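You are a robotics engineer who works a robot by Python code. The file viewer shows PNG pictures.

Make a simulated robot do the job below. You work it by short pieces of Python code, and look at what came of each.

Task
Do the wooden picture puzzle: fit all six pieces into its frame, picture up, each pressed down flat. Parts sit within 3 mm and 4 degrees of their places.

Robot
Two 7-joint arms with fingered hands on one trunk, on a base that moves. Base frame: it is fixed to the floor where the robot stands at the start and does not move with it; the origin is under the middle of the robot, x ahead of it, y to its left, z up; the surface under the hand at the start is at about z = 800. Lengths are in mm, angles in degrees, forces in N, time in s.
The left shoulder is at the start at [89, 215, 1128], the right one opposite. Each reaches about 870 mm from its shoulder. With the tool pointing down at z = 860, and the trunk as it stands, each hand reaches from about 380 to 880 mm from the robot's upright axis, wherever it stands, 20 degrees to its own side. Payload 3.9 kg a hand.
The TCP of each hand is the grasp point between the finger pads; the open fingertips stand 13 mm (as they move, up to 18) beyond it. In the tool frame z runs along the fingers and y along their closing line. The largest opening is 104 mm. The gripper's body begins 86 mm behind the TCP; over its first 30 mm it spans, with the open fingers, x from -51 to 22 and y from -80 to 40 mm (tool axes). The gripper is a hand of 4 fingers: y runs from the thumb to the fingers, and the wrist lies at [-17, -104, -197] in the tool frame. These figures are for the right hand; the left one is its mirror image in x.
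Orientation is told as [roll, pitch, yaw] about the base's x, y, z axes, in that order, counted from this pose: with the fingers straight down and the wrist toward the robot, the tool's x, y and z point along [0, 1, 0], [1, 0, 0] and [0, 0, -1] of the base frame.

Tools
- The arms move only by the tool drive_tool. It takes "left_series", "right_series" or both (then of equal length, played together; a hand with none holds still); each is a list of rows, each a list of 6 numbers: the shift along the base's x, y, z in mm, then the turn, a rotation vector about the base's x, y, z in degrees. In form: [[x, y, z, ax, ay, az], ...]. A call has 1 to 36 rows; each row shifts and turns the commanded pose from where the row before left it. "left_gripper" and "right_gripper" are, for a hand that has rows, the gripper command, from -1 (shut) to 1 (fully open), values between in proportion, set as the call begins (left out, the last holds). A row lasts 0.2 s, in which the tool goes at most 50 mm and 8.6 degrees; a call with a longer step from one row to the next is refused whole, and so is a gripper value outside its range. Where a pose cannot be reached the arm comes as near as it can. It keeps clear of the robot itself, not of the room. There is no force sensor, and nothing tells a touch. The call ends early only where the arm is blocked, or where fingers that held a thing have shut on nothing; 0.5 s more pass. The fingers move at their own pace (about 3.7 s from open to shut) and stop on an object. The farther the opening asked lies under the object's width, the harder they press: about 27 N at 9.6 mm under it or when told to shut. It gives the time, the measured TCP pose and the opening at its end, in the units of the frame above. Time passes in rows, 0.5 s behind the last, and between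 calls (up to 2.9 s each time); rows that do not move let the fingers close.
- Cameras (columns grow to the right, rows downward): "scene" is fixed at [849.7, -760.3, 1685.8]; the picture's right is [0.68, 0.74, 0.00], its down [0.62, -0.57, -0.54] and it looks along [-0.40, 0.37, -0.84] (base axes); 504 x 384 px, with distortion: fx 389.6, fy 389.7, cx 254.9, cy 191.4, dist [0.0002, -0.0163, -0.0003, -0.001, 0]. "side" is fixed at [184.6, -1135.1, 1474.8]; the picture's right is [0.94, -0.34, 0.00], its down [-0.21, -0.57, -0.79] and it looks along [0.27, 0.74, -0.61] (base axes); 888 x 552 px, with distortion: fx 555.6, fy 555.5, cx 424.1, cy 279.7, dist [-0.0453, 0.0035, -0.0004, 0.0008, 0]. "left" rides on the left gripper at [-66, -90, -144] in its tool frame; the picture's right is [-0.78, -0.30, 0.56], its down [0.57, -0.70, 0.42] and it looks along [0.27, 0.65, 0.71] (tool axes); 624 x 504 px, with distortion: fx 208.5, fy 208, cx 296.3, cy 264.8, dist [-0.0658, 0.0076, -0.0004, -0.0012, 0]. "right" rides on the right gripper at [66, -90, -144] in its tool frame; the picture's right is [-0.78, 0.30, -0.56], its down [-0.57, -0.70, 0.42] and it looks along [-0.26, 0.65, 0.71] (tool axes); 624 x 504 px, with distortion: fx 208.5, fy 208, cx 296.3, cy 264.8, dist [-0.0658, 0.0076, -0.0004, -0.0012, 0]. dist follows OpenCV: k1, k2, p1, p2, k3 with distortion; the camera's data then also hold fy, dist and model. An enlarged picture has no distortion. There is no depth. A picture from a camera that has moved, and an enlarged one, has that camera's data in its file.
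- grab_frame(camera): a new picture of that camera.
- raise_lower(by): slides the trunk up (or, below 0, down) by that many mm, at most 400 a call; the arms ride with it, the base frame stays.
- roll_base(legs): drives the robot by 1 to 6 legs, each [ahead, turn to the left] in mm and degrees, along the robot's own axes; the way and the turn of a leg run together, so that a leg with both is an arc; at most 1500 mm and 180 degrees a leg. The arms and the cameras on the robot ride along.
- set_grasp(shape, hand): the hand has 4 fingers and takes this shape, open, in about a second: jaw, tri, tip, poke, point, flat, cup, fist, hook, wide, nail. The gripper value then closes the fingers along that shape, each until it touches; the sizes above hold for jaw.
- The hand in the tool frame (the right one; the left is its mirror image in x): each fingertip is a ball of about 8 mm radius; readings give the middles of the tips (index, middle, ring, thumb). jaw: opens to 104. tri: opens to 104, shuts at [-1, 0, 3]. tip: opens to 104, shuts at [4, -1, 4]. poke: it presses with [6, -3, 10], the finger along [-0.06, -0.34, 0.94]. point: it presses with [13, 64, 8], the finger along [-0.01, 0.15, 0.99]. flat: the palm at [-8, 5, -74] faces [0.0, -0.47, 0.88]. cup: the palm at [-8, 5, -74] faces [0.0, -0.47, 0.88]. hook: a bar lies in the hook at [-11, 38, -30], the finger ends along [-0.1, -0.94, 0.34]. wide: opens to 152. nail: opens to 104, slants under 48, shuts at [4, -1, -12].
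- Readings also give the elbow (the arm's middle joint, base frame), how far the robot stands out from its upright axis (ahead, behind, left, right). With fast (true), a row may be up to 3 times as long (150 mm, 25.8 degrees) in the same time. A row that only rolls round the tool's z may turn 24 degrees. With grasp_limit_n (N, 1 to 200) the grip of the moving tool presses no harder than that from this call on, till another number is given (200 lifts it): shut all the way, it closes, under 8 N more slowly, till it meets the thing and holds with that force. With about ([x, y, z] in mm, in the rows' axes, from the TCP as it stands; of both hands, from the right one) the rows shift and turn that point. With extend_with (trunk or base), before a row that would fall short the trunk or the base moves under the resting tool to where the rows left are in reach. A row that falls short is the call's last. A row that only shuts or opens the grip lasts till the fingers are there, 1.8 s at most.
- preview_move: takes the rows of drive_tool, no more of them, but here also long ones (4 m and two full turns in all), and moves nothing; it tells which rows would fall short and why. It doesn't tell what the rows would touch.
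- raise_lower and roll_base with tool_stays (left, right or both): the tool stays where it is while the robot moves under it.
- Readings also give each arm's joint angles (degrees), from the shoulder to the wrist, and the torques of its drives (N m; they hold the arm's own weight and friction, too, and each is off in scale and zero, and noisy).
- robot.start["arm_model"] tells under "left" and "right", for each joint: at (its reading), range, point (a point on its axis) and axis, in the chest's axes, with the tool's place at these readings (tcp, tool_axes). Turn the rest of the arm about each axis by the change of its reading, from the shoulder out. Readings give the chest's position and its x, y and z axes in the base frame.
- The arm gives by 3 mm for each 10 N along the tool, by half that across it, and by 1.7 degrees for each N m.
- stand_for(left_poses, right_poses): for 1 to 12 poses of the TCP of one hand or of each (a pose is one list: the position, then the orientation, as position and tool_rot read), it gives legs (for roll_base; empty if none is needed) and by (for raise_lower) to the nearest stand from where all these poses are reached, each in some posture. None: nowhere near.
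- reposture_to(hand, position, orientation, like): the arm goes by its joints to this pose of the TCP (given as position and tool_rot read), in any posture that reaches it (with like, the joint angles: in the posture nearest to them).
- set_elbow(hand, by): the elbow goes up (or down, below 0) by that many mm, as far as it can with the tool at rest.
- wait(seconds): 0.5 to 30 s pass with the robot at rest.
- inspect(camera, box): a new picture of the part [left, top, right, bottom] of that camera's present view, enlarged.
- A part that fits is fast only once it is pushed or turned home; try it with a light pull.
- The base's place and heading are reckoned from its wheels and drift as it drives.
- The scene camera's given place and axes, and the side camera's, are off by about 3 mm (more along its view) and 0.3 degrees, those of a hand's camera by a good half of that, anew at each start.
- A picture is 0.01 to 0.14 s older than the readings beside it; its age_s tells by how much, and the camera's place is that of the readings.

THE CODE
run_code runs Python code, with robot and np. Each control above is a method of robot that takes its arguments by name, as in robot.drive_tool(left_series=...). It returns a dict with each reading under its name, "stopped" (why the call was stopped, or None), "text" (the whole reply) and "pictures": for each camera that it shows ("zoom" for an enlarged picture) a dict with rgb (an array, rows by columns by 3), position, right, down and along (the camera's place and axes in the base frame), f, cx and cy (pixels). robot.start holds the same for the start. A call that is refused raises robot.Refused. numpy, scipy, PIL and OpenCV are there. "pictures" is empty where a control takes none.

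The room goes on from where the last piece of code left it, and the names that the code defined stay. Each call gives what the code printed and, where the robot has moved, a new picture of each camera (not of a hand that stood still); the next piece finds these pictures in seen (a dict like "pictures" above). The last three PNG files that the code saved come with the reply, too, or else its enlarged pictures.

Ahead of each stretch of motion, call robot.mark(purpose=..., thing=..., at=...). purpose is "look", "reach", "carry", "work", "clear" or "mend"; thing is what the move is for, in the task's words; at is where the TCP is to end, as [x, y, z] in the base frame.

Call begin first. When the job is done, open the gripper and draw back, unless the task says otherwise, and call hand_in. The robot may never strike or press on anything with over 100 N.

Request:
begin()

```text
The code runs in /workdir/runs/start0.
t: 0.0
left_position: [598.9, -87.2, 1129.0]
left_tool_rot: [0.0, 0.0, 0.1]
left_grip_width: 103.6
left_shape: jaw
left_fingertips: [[-11.9, 59.3, 3.4], [12.0, 60.0, 4.1], [34.8, 59.6, 0.4], [0.1, -59.9, 1.5]]
left_joint angles: [108.3, 32.3, -65.4, 66.3, -106.0, 89.0, -123.8]
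left_joint torques: [17.39, 7.47, 7.04, -1.55, 0.13, -0.46, 0.02]
left_elbow: [359.2, 231.2, 1238.9]
right_position: [371.8, -478.4, 1085.4]
right_tool_rot: [0.0, 0.0, -0.2]
right_grip_width: 103.7
right_shape: jaw
right_fingertips: [[12.0, 58.8, 2.7], [-10.7, 60.2, 3.9], [-34.4, 59.5, 0.3], [-0.1, -60.2, 1.0]]
right_joint angles: [-18.9, 68.7, 61.8, 128.1, 87.3, -100.0, 16.1]
right_joint torques: [3.68, 11.8, 6.49, -0.17, -0.64, 0.75, 0.02]
right_elbow: [24.6, -501.5, 1025.3]
trunk travel left (down, up): [-555.0, 385.0]
robot x, y, heading: [1.4, 2.1, -0.3]
stands out: [677.0, 235.0, 303.0, 563.0]
chest position: [0.2, 1.0, 1101.6]
chest axes: [[1.0, 0.0, -0.0002], [0.0, 1.0, 0.0002], [0.0002, -0.0002, 1.0]]
at 0 s; pictures: scene, right, left, side
```

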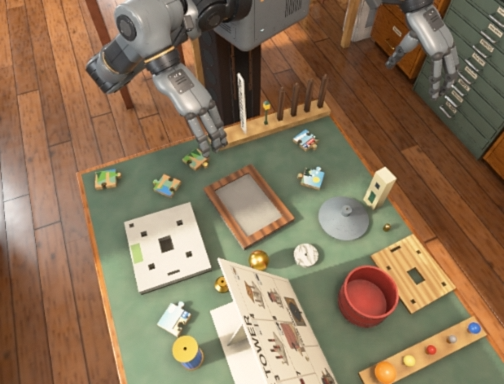

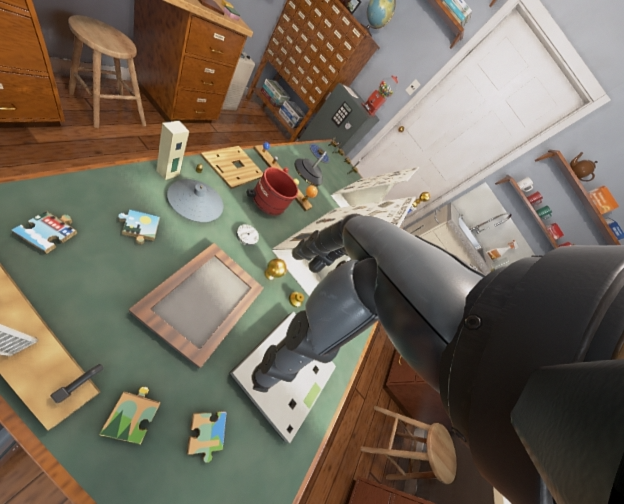

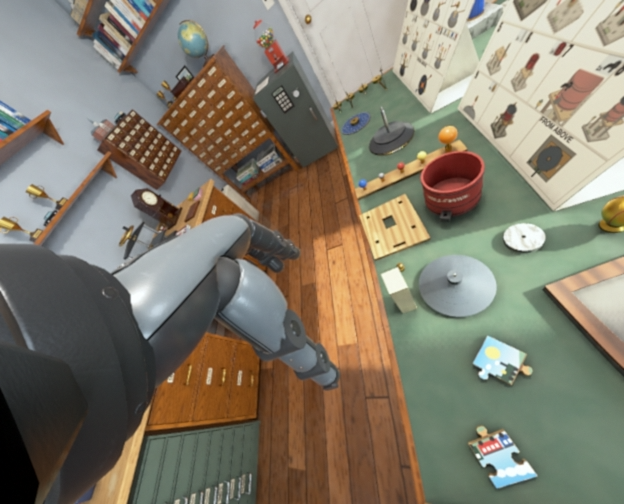

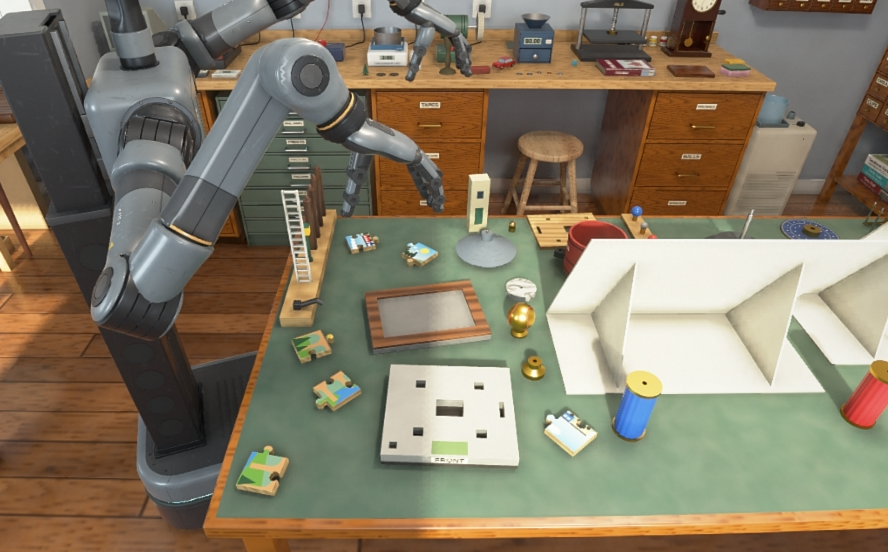

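```python
import cv2, json
from PIL import Image
print(robot.start.keys())
for k,v in robot.start['pictures'].items():
    print(k,{a:(b if a!='rgb' else b.shape) for a,b in v.items()})
print(robot.start['arm_model'])
r=robot.inspect(camera='scene',box=[80,110,340,350])
print(r['text'])
z=r['pictures']['zoom']; print({a:(b if a!='rgb' else b.shape) for a,b in z.items()})
r2=robot.inspect(camera='side',box=[220,210,620,510])
```

```text
dict_keys(['stopped', 'text', 't', 'left_position', 'left_tool_rot', 'left_grip_width', 'left_shape', 'left_fingertips', 'left_joint angles', 'left_joint torques', 'left_elbow', 'right_position', 'right_tool_rot', 'right_grip_width', 'right_shape', 'right_fingertips', 'right_joint angles', 'right_joint torques', 'right_elbow', 'trunk travel left (down, up)', 'robot x, y, heading', 'stands out', 'chest position', 'chest axes', 'pictures', 'arm_model'])
scene {'position': array([ 849.7, -760.3, 1685.8]), 'right': array([0.6778, 0.7352, 0.    ]), 'down': array([ 0.6185, -0.5702, -0.5407]), 'along': array([-0.3975,  0.3665, -0.8412]), 'f': 389.6, 'cx': 254.9, 'cy': 191.4, 'fy': 389.7, 'dist': array([ 0.0002, -0.0163, -0.0003, -0.001 ,  0.    ]), 'model': 'radial', 'age_s': 0.032, 'rgb': (384, 504, 3)}
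right {'position': array([ 283.4, -411.5, 1227.4]), 'right': array([ 0.2974, -0.7749,  0.5578]), 'down': array([-0.701 , -0.5739, -0.4233]), 'along': array([ 0.6481, -0.2651, -0.714 ]), 'f': 208.5, 'cx': 296.3, 'cy': 264.8, 'fy': 208.0, 'dist': array([-0.0658,  0.0076, -0.0004, -0.0012,  0.    ]), 'model': 'radial', 'age_s': 0.045, 'rgb': (504, 624, 3)}
left {'position': array([ 510.3, -151.6, 1271.6]), 'right': array([-0.2964, -0.775 , -0.5581]), 'down': array([-0.7015,  0.5732, -0.4234]), 'along': array([ 0.6481,  0.266 , -0.7136]), 'f': 208.5, 'cx': 296.3, 'cy': 264.8, 'fy': 208.0, 'dist': array([-0.0658,  0.0076, -0.0004, -0.0012,  0.    ]), 'model': 'radial', 'age_s': 0.028, 'rgb': (504, 624, 3)}
side {'position': array([  184.6, -1135.1,  1474.8]), 'right': array([ 0.9388, -0.3444,  0.    ]), 'down': array([-0.2097, -0.5717, -0.7932]), 'along': array([ 0.2732,  0.7447, -0.609 ]), 'f': 555.6, 'cx': 424.1, 'cy': 279.7, 'fy': 555.5, 'dist': array([-0.0453,  0.0035, -0.0004,  0.0008,  0.    ]), 'model': 'radial', 'age_s': 0.033, 'rgb': (552, 888, 3)}
{'left': {'at': [108.33, 32.28, -65.41, 66.27, -105.96, 89.0, -123.82], 'range': [[-66.0, 170.0], [-23.0, 147.0], [-147.0, 147.0], [2.0, 144.0], [-164.0, 164.0], [-115.0, 115.0], [-172.0, 172.0]], 'point': [[69.8, 153.7, 0.1], [89.3, 215.3, 25.8], [168.8, 229.1, 57.7], [357.1, 232.2, 137.6], [430.6, 157.6, 180.4], [495.2, -69.2, 224.0], [528.3, -69.2, 180.1]], 'axis': [[0.0, -0.9554, -0.2954], [-0.3146, -0.2804, 0.9069], [-0.9165, -0.1592, -0.3671], [0.3889, -0.139, -0.9107], [-0.4548, 0.8307, -0.321], [0.6633, 0.5565, 0.5003], [-0.6021, -0.0001, 0.7984]], 'slides': [False, False, False, False, False, False, False], 'tcp': [599.7, -85.9, 27.5], 'tool_axes': [[0.0001, 1.0, 0.0001], [1.0, -0.0001, 0.0004], [0.0004, 0.0001, -1.0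]]}, 'right': {'at': [-18.85, 68.7, 61.84, 128.14, 87.33, -100.02, 16.12], 'range': [[-66.0, 170.0], [-23.0, 147.0], [-147.0, 147.0], [2.0, 144.0], [-164.0, 164.0], [-115.0, 115.0], [-172.0, 172.0]], 'point': [[69.8, -153.3, 0.1], [63.2, -222.5, 1.2], [45.8, -302.5, -27.6], [25.0, -500.3, -75.5], [103.6, -499.0, 5.8], [268.0, -494.8, 180.2], [301.1, -494.8, 136.3]], 'axis': [[0.0, -0.9553, 0.2957], [-0.9464, 0.0955, 0.3085], [-0.201, -0.9219, -0.3312], [-0.7151, -0.093, 0.6928], [0.6507, 0.2735, 0.7084], [0.2217, -0.9607, 0.1672], [0.6019, -0.0001, -0.7985]], 'slides': [False, False, False, False, False, False, False], 'tcp': [372.5, -478.0, -16.3], 'tool_axes': [[0.0, 1.0, -0.0001], [1.0, 0.0, 0.0002], [0.0002, -0.0001, -1.0]]}}
1.59 times; it has an f, cx and cy of its own
{'position': array([ 849.7, -760.3, 1685.8]), 'right': array([0.6778, 0.7352, 0.    ]), 'down': array([ 0.6185, -0.5702, -0.5407]), 'along': array([-0.3975,  0.3665, -0.8412]), 'f': 620.7, 'cx': 323.4, 'cy': 129.6, 'age_s': 0.032, 'rgb': (383, 504, 3)}
at 0 s; pictures: 002_zoom.png, 003_zoom.png
```

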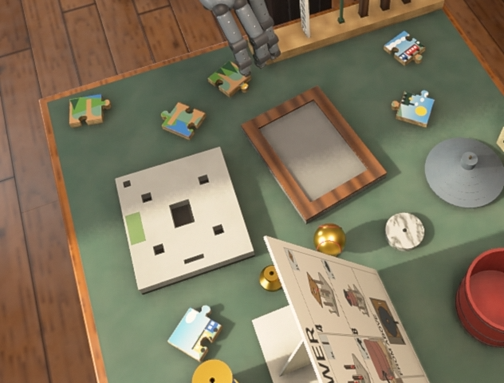

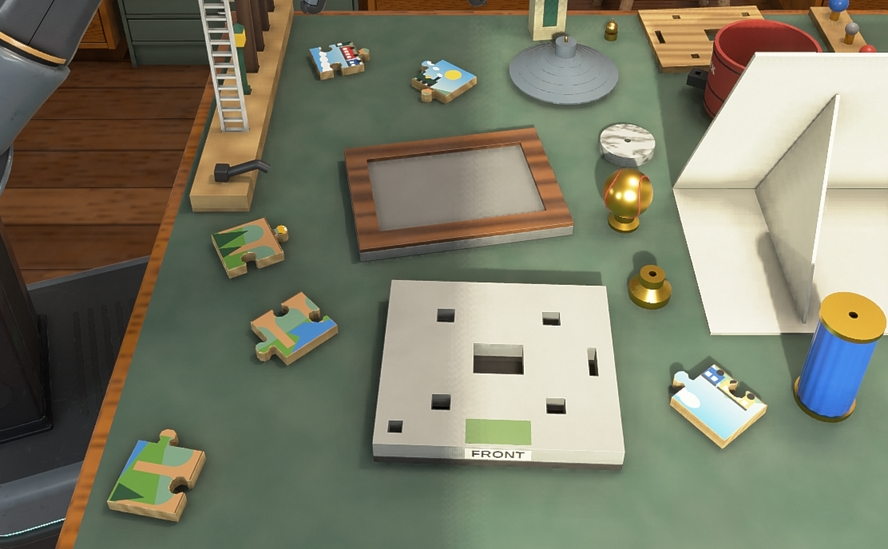

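```python
def Rm(c): return np.array([c['right'],c['down'],c['along']],float)
def KK(c):
    return np.array([[c['f'],0,c['cx']],[0,c.get('fy',c['f']),c['cy']],[0,0,1.]]), np.array(c.get('dist',np.zeros(5)),float)
def proj(c,P):
    P=np.atleast_2d(np.array(P,float)); q=(P-c['position'])@Rm(c).T
    K,d=KK(c); x=q[:,0]/q[:,2]; y=q[:,1]/q[:,2]; r2=x*x+y*y
    k=1+d[0]*r2+d[1]*r2**2+d[4]*r2**3
    xd=x*k+2*d[2]*x*y+d[3]*(r2+2*x*x); yd=y*k+d[2]*(r2+2*y*y)+2*d[3]*x*y
    return np.stack([K[0,0]*xd+K[0,2],K[1,1]*yd+K[1,2]],1)
def ray(c,uv):
    K,d=KK(c); uv=np.atleast_2d(np.array(uv,float))
    n=cv2.undistortPointsIter(uv.reshape(-1,1,2),K,d,None,None,(3,100,1e-9)).reshape(-1,2)
    v=np.c_[n,np.ones(len(n))]@Rm(c); return v/np.linalg.norm(v,axis=1,keepdims=True)
def onz(c,uv,z):
    v=ray(c,uv); t=(z-c['position'][2])/v[:,2]; return c['position']+v*t[:,None]
def tri(obs):
    A=np.zeros((3,3));b=np.zeros(3)
    for c,uv in obs:
        v=ray(c,uv)[0]; M=np.eye(3)-np.outer(v,v); A+=M; b+=M@c['position']
    p=np.linalg.solve(A,b)
    return p,[float(np.linalg.norm(np.cross(p-c['position'],ray(c,uv)[0]))) for c,uv in obs]
def ortho(c,x0,y0,half,z,s=6,hy=None):
    # top view: image up = +x, image right = -y
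    hy=hy or half
    nx=int(2*half*s); ny=int(2*hy*s)
    X=x0+half-(np.arange(nx)+.5)/s; Y=y0+hy-(np.arange(ny)+.5)/s
    XX,YY=np.meshgrid(X,Y,indexing='ij')
    uv=proj(c,np.c_[XX.ravel(),YY.ravel(),np.full(XX.size,z)]).astype(np.float32)
    return cv2.remap(c['rgb'],uv[:,0].reshape(nx,ny),uv[:,1].reshape(nx,ny),cv2.INTER_CUBIC)
def save(n,a): Image.fromarray(np.ascontiguousarray(a)).save(n)
P0=robot.start['pictures']
pix={'A':((306,140),(361,243)),'B':((312,178),(420,253)),'C':((196,158),(312,345)),'D':((167,184),(337,391)),'E':((107,179),(263,471)),'F':((174,318),(570,430)),'frame':((249,205),(427,313))}
pos={}
for k,(a,b) in pix.items():
    p,e=tri([(P0['scene'],a),(P0['side'],b)]); pos[k]=p; print(k,p.round(1),np.round(e,1))
def zoom(cam,P,half_mm,c=None,minz=None):
    c=c or P0[cam]
    uv=proj(c,P)[0]; d=(np.array(P)-c['position'])@c['along']
    H,W=c['rgb'].shape[:2]
    hh=max(half_mm*c['f']/d,H/12); hw=hh*W/H
    box=[uv[0]-hw,uv[1]-hh,uv[0]+hw,uv[1]+hh]
    box=[float(max(0,box[0])),float(max(0,box[1])),float(min(W,box[2])),float(min(H,box[3]))]
    return robot.inspect(camera=cam,box=[round(b) for b in box])['pictures']['zoom']
Z={}
for k in 'ABCDEF':
    for cam in ['scene','side']:
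        Z[k,cam]=zoom(cam,pos[k],50)
save('a.png',np.vstack([np.hstack([Z[k,'side']['rgb'][:,144:744] for k in kk]) for kk in ['ABC','DEF']]))
save('b.png',np.vstack([np.hstack([Z[k,'scene']['rgb'][:380,:500] for k in kk]) for kk in ['ABC','DEF']]))
```

```text
A [ 402.3 -143.1  802.9] [0. 0.]
B [ 507.8 -231.9  807.8] [1.3 1.3]
C [ 239.7 -424.9  807.8] [0.8 0.8]
D [ 256.2 -537.8  806. ] [1.8 1.8]
E [ 128.4 -646.7  805.3] [0.8 0.8]
F [ 558.8 -734.8  810.2] [1. 1.]
frame [ 454.7 -416.9  808. ] [1.2 1.2]
at 0 s; pictures: a.png, b.png
```

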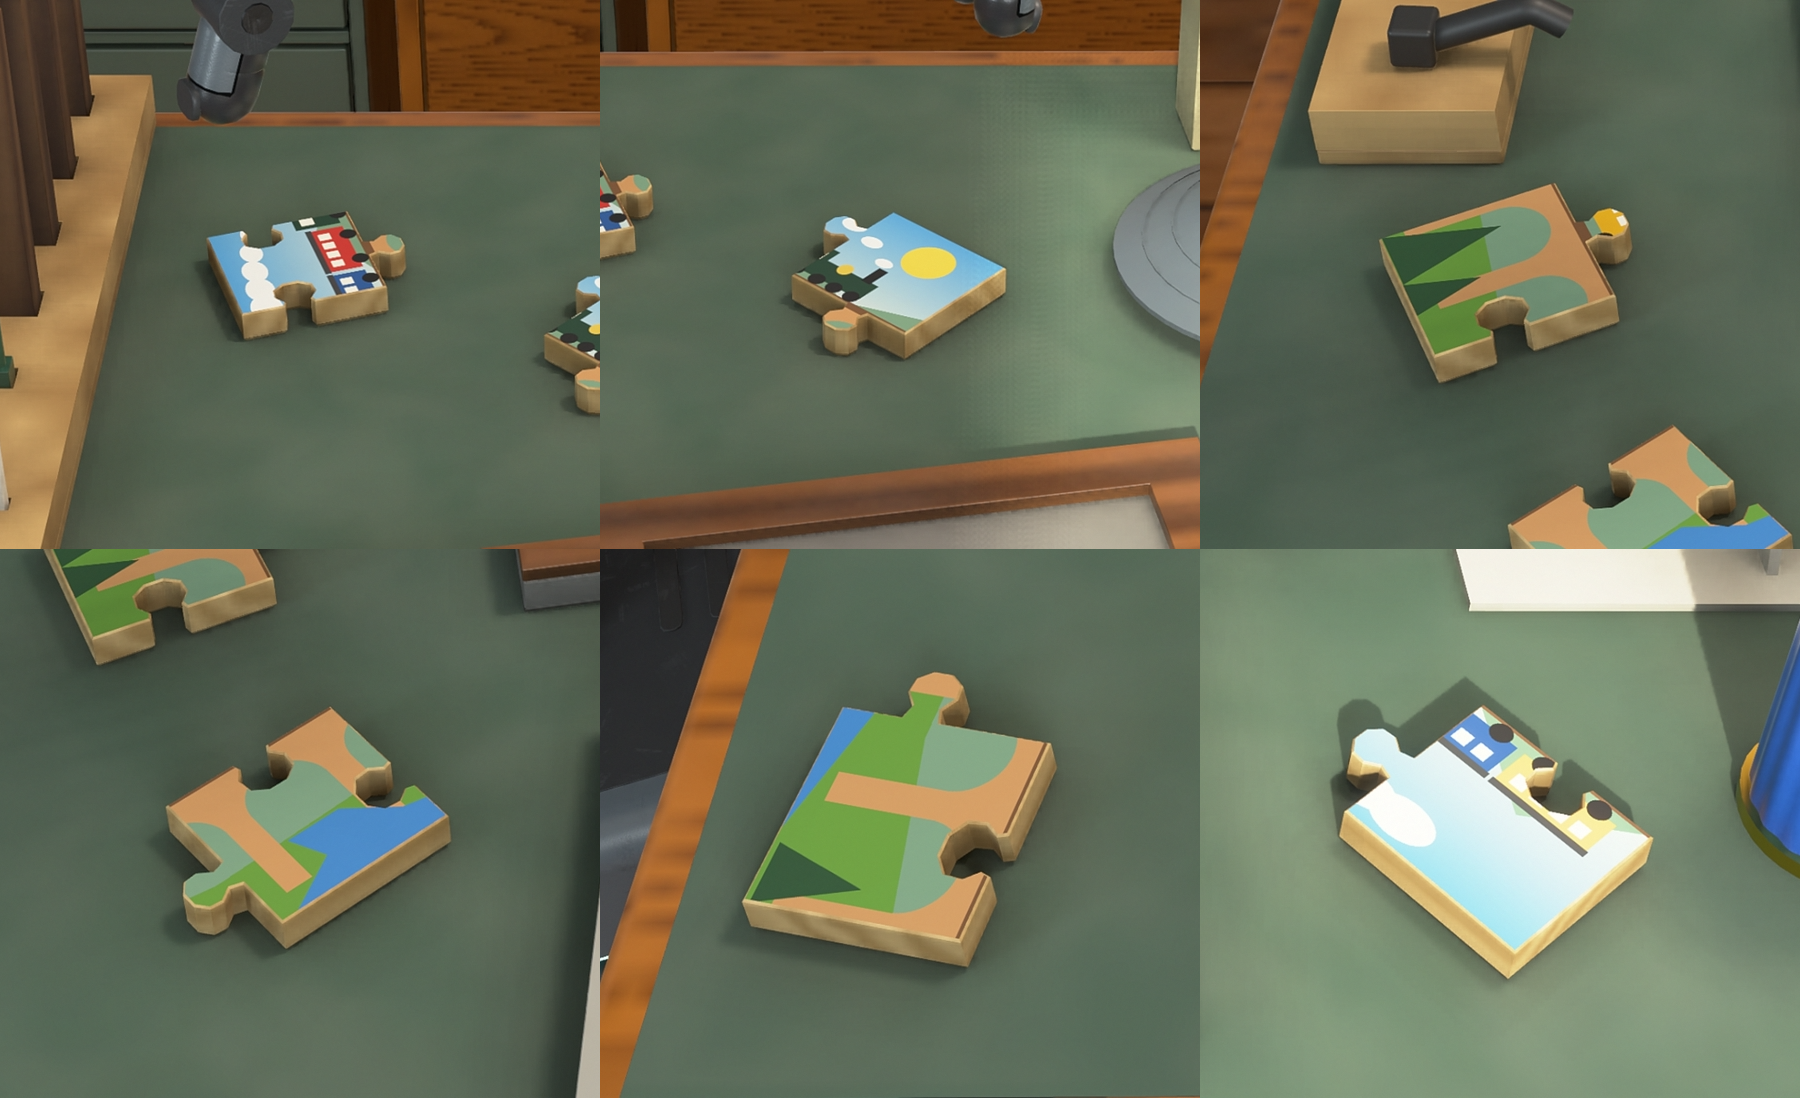

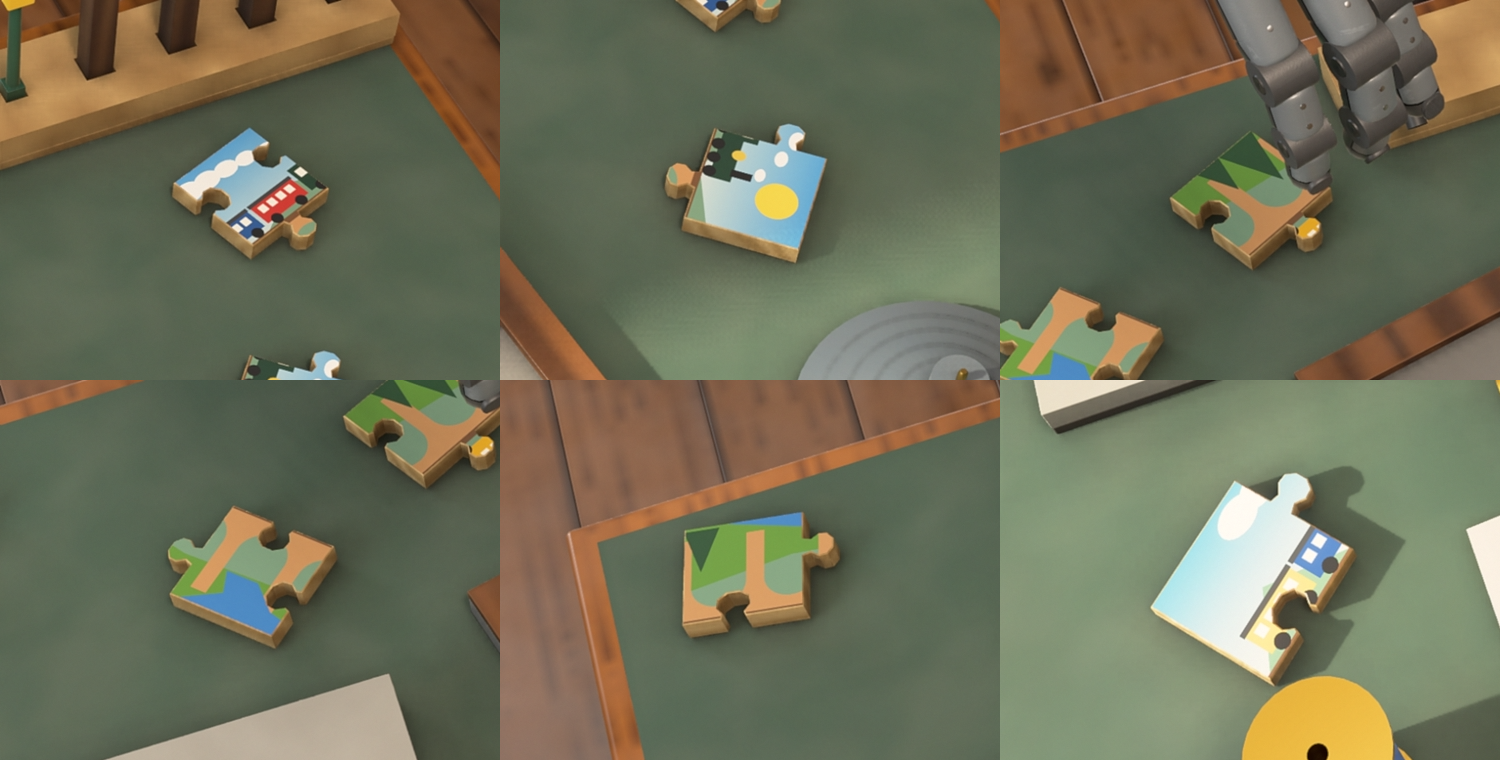

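```python
for cam in ['scene','side']:
    Z['frame',cam]=zoom(cam,pos['frame'],95 if cam=='side' else 125)
Z['frame','right']=zoom('right',pos['frame'],125)
save('a.png',np.vstack([np.hstack([ortho(Z[k,cam],pos[k][0],pos[k][1],50,810,s=3) for k in 'ABCDEF']) for cam in ['scene','side']]))
save('b.png',Z['frame','side']['rgb'])
save('c.png',np.hstack([cv2.resize(Z['frame','scene']['rgb'],None,fx=2,fy=2,interpolation=cv2.INTER_CUBIC)[:750],cv2.resize(Z['frame','right']['rgb'],None,fx=1.5,fy=1.5,interpolation=cv2.INTER_CUBIC)[:750]]))
print({k:(Z[k]['f'],Z[k]['rgb'].shape) for k in Z})
```

```text
{('A', 'scene'): (2328.7, (383, 504, 3)), ('A', 'side'): (3304.7, (549, 888, 3)), ('B', 'scene'): (2331.7, (383, 504, 3)), ('B', 'side'): (3311.0, (549, 888, 3)), ('C', 'scene'): (2331.7, (383, 504, 3)), ('C', 'side'): (3286.0, (549, 888, 3)), ('D', 'scene'): (2331.7, (383, 504, 3)), ('D', 'side'): (3273.7, (549, 888, 3)), ('E', 'scene'): (2331.7, (383, 504, 3)), ('E', 'side'): (3192.8, (549, 888, 3)), ('F', 'scene'): (2325.7, (383, 504, 3)), ('F', 'side'): (3237.2, (549, 888, 3)), ('frame', 'scene'): (1558.8, (383, 504, 3)), ('frame', 'side'): (2927.6, (549, 888, 3)), ('frame', 'right'): (787.2, (503, 624, 3))}
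at 0 s; pictures: a.png, b.png, c.png
```

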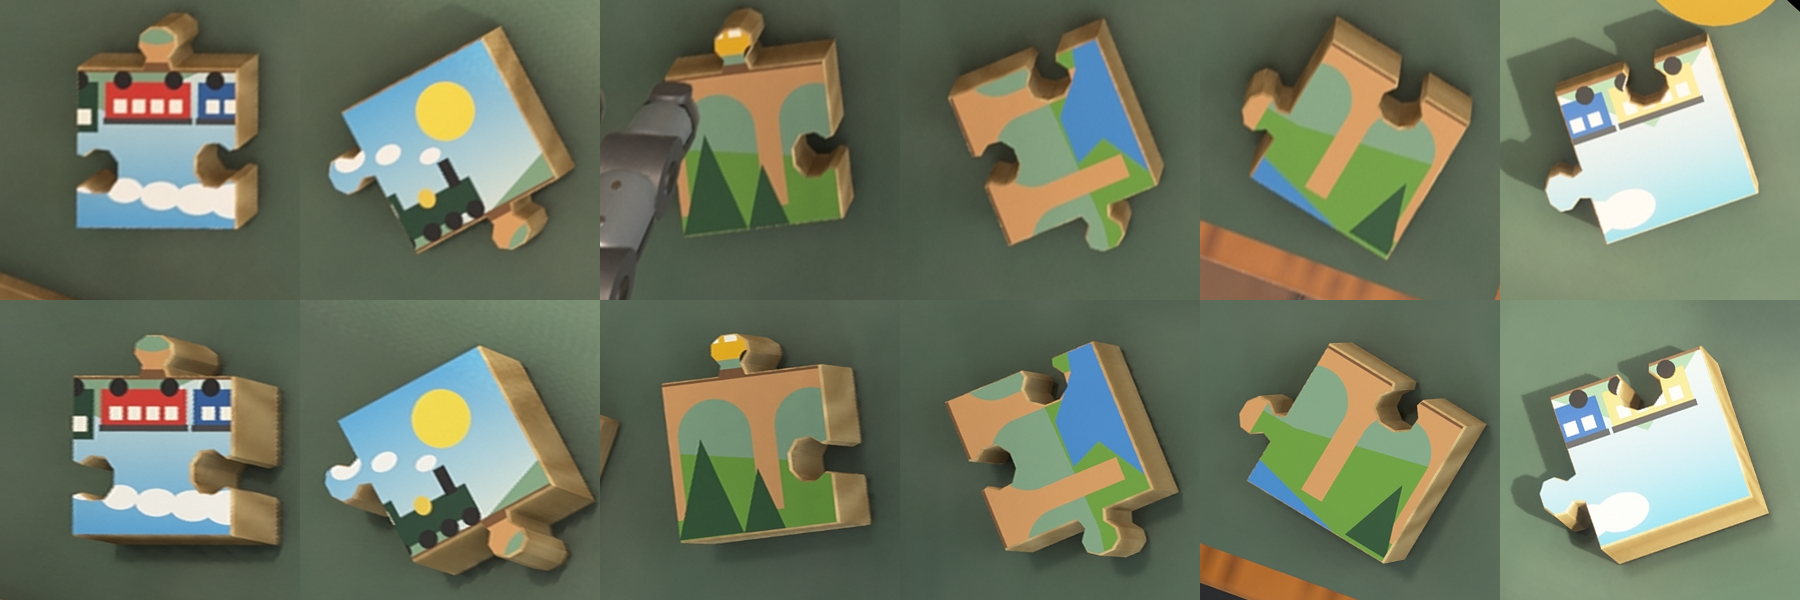

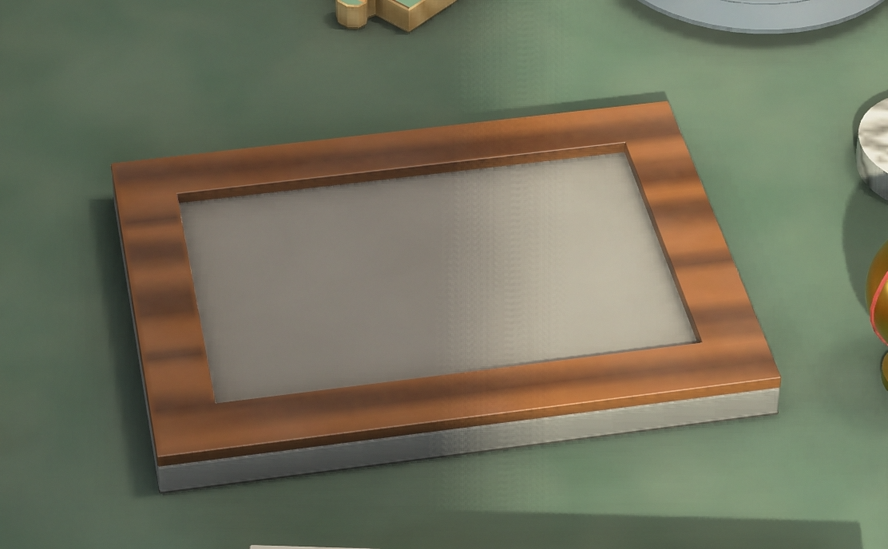

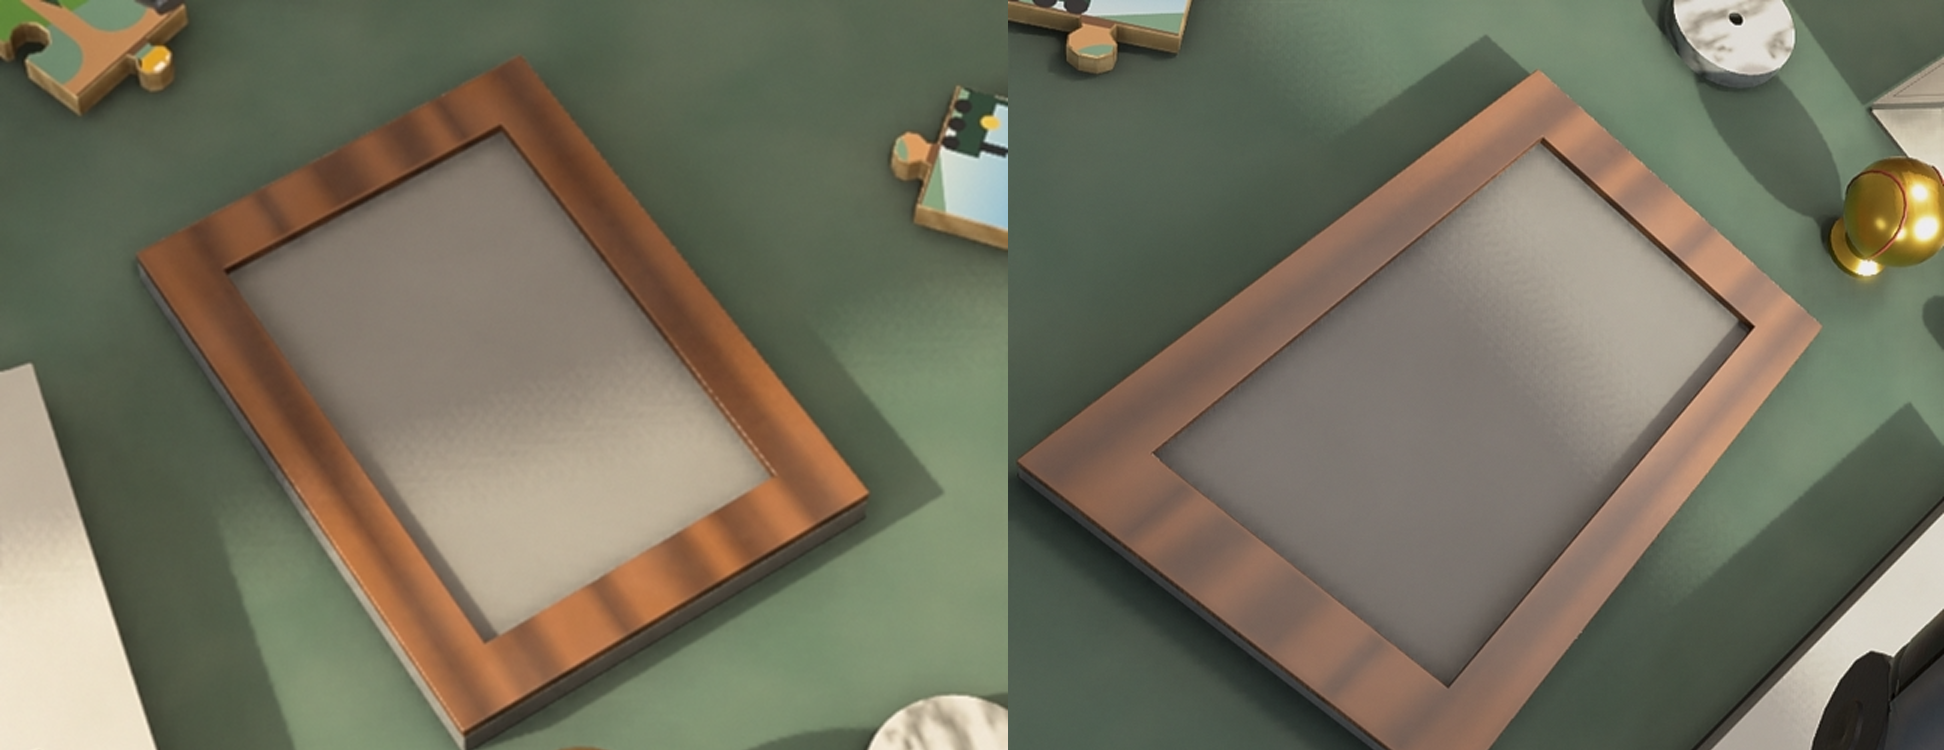

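```python
a=robot.inspect(camera='side',box=[320,130,470,225])['pictures']['zoom']; Z['hand','side']=a
b=robot.inspect(camera='scene',box=[160,90,250,160])['pictures']['zoom']; Z['hand','scene']=b
c=robot.inspect(camera='right',box=[200,210,420,400])['pictures']['zoom']; Z['hand','right']=c
d=robot.inspect(camera='scene',box=[370,20,480,105])['pictures']['zoom']
save('a.png',a['rgb']); save('b.png',np.hstack([b['rgb'][:380],d['rgb'][:380]])); save('c.png',c['rgb'])
```

```text
at 0 s; pictures: a.png, b.png, c.png
```

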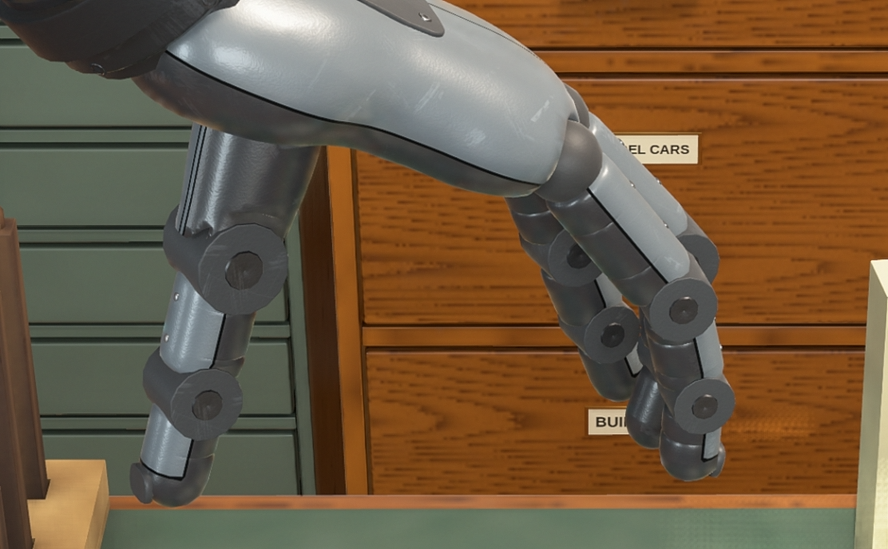

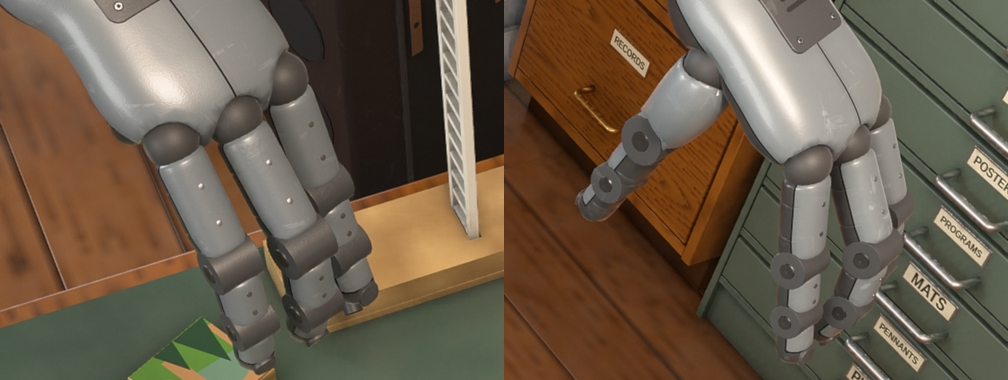

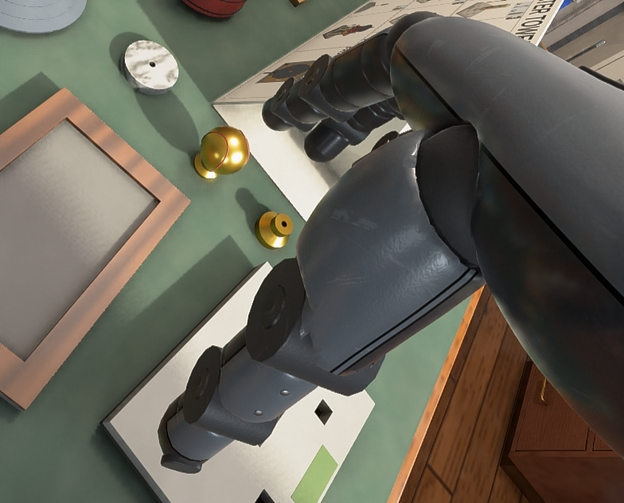

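```python
def grid(img,x0,y0,half,s,step=100,hy=None):
    hy=hy or half; img=img.copy()
    for x in range(int(np.ceil((x0-half)/step))*step,int(x0+half)+1,step):
        r=int((x0+half-x)*s); cv2.line(img,(0,r),(img.shape[1],r),(255,255,0),1); cv2.putText(img,str(x),(2,r-2),0,.4,(255,255,255),1)
    for y in range(int(np.ceil((y0-hy)/step))*step,int(y0+hy)+1,step):
        q=int((y0+hy-y)*s); cv2.line(img,(q,0),(q,img.shape[0]),(255,255,0),1); cv2.putText(img,str(y),(q+2,12),0,.4,(255,255,255),1)
    return img
save('a.png',np.hstack([grid(ortho(P0[c],450,-450,450,800,s=1),450,-450,450,1) for c in ['scene','side']]))
for n,a,b in [('ladder top',(240,74),(291,191)),('post4 top',(325,76),(319,168)),('spool top',(186,349),(644,383)),('board corner',(218,259),(592,239)),('gold ball',(259,259),(521,316)),('knob',(221,283),(534,360)),('tower top',(385,174),(479,177)),('plate corner',(190,203),(391,365))]:
    p,e=tri([(P0['scene'],a),(P0['side'],b)]); print(n,p.round(0),np.round(e,1))
```

```text
ladder top [ 259. -266. 1023.] [4.1 4.1]
post4 top [348. -30. 939.] [1. 1.]
spool top [ 650. -755.  896.] [1.6 1.6]
board corner [ 613. -627. 1064.] [1.4 1.4]
gold ball [ 593. -511.  837.] [0.2 0.2]
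knob [ 571. -607.  826.] [4.1 4.1]
tower top [ 665. -167.  927.] [0.4 0.4]
plate corner [ 351. -529.  819.] [1.6 1.6]
at 0 s; pictures: a.png
```

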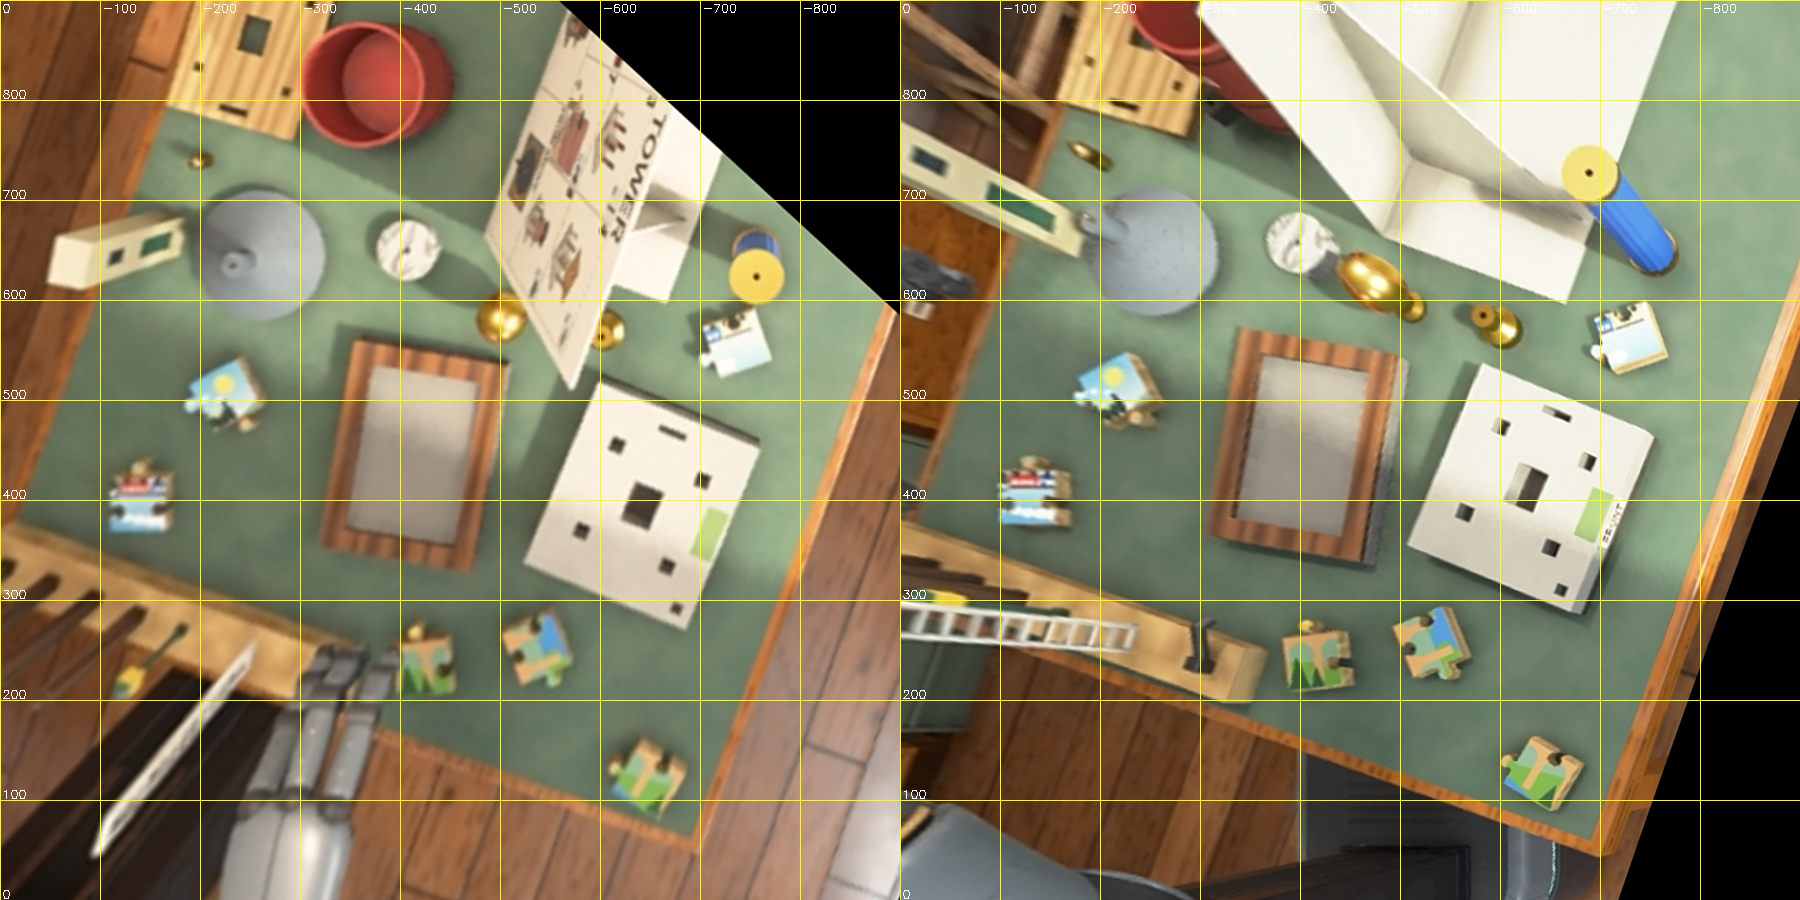

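```python
for k in 'ABCD': Z[k,'right']=zoom('right',pos[k],50)
for k in 'AB': Z[k,'left']=zoom('left',pos[k],50)
def orthoR(c,x0,y0,th,hx,hy,z,s=10):
    # piece frame: image right = u axis (angle th in base), image up = v axis
    nu=int(2*hx*s); nv=int(2*hy*s)
    U=-hx+(np.arange(nu)+.5)/s; V=hy-(np.arange(nv)+.5)/s
    VV,UU=np.meshgrid(V,U,indexing='ij'); t=np.radians(th)
    XX=x0+UU*np.cos(t)-VV*np.sin(t); YY=y0+UU*np.sin(t)+VV*np.cos(t)
    uv=proj(c,np.c_[XX.ravel(),YY.ravel(),np.full(XX.size,z)]).astype(np.float32)
    return cv2.remap(c['rgb'],uv[:,0].reshape(nv,nu),uv[:,1].reshape(nv,nu),cv2.INTER_CUBIC)
# corners TL,TR,BR,BL (picture sense) read in the 3 px/mm top views
cor={'scene':{'A':[(236,229),(77,228),(78,68),(237,69)],'B':[(342,113),(484,39),(558,180),(417,254)],'C':[(666,80),(822,58),(844,217),(685,236)],'D':[(1009,245),(949,97),(1097,37),(1157,185)],'E':[(1333,41),(1470,123),(1387,260),(1250,177)],'F':[(1757,193),(1606,243),(1556,94),(1707,44)]},
'side':{'A':[(231,535),(73,535),(73,377),(232,377)],'B':[(339,421),(479,346),(553,487),(412,561)],'C':[(662,384),(820,365),(839,523),(681,541)],'D':[(1006,548),(945,402),(1092,342),(1152,488)],'E':[(1330,345),(1466,427),(1384,563),(1247,480)],'F':[(1751,497),(1601,548),(1551,397),(1701,347)]}}
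SQ=np.array([[-1,1],[1,1],[1,-1],[-1,-1]])*.5
def fitsq(Pts):
    c=Pts.mean(0); q=(Pts-c)[:,:2]; zz=((q[:,0]+1j*q[:,1])/(SQ[:,0]+1j*SQ[:,1])).mean()
    return c,np.degrees(np.angle(zz)),abs(zz)
init={}
for cam in cor:
    for i,k in enumerate('ABCDEF'):
        pp=np.array(cor[cam][k],float)-[300*i,300*(cam=='side')]
        W=np.c_[pos[k][0]+50-pp[:,1]/3,pos[k][1]+50-pp[:,0]/3]
        c,th,sz=fitsq(W); init[k,cam]=(c[0],c[1],th); print(cam,k,c.round(1),round(th,1),round(sz,2))
def g2(img,hx,hy,s,step=5):
    img=img.copy(); o=img.copy()
    for u in np.arange(-(hx//step)*step,hx+.1,step):
        q=int(round((u+hx)*s)); cv2.line(o,(q,0),(q,img.shape[0]),(255,255,255),1); cv2.putText(img,str(int(u)),(q+2,12),0,.4,(255,255,0),1)
    for v in np.arange(-(hy//step)*step,hy+.1,step):
        q=int(round((hy-v)*s)); cv2.line(o,(0,q),(img.shape[1],q),(255,255,255),1); cv2.putText(img,str(int(v)),(2,q-2),0,.4,(255,255,0),1)
    return cv2.addWeighted(img,.75,o,.25,0)
save('a.png',np.hstack([g2(orthoR(Z[k,cam],*init[k,cam],45,45,810),45,45,10) for k,cam in [('F','scene'),('F','side')]]))
save('b.png',np.hstack([g2(orthoR(Z[k,cam],*init[k,cam],45,45,810),45,45,10) for k,cam in [('E','side'),('D','side')]]))
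save('c.png',np.vstack([np.hstack([Z[k,c]['rgb'][:500,:620] for k,c in row]) for row in [[('A','right'),('B','right'),('C','right')],[('A','left'),('B','left'),('D','right')]]]))
```

```text
scene A [ 402.8 -145.5] 89.6 53.17
scene B [ 509. -232.] -62.3 53.19
scene C [ 240.5 -426.3] -82.6 52.94
scene D [ 259.2 -538.8] 22.1 53.23
scene E [ 128.4 -650. ] -121.2 53.28
scene F [ 561. -737.] 108.4 52.7
side A [ 400.3 -143.9] 89.9 52.75
side B [ 506.6 -230.5] -62.2 52.93
side C [ 238.6 -425.1] -83.2 52.95
side D [ 257.9 -537.4] 22.4 52.72
side E [ 127.2 -649. ] -121.2 53.02
side F [ 559.7 -735.2] 108.5 52.81
at 0 s; pictures: a.png, b.png, c.png
```

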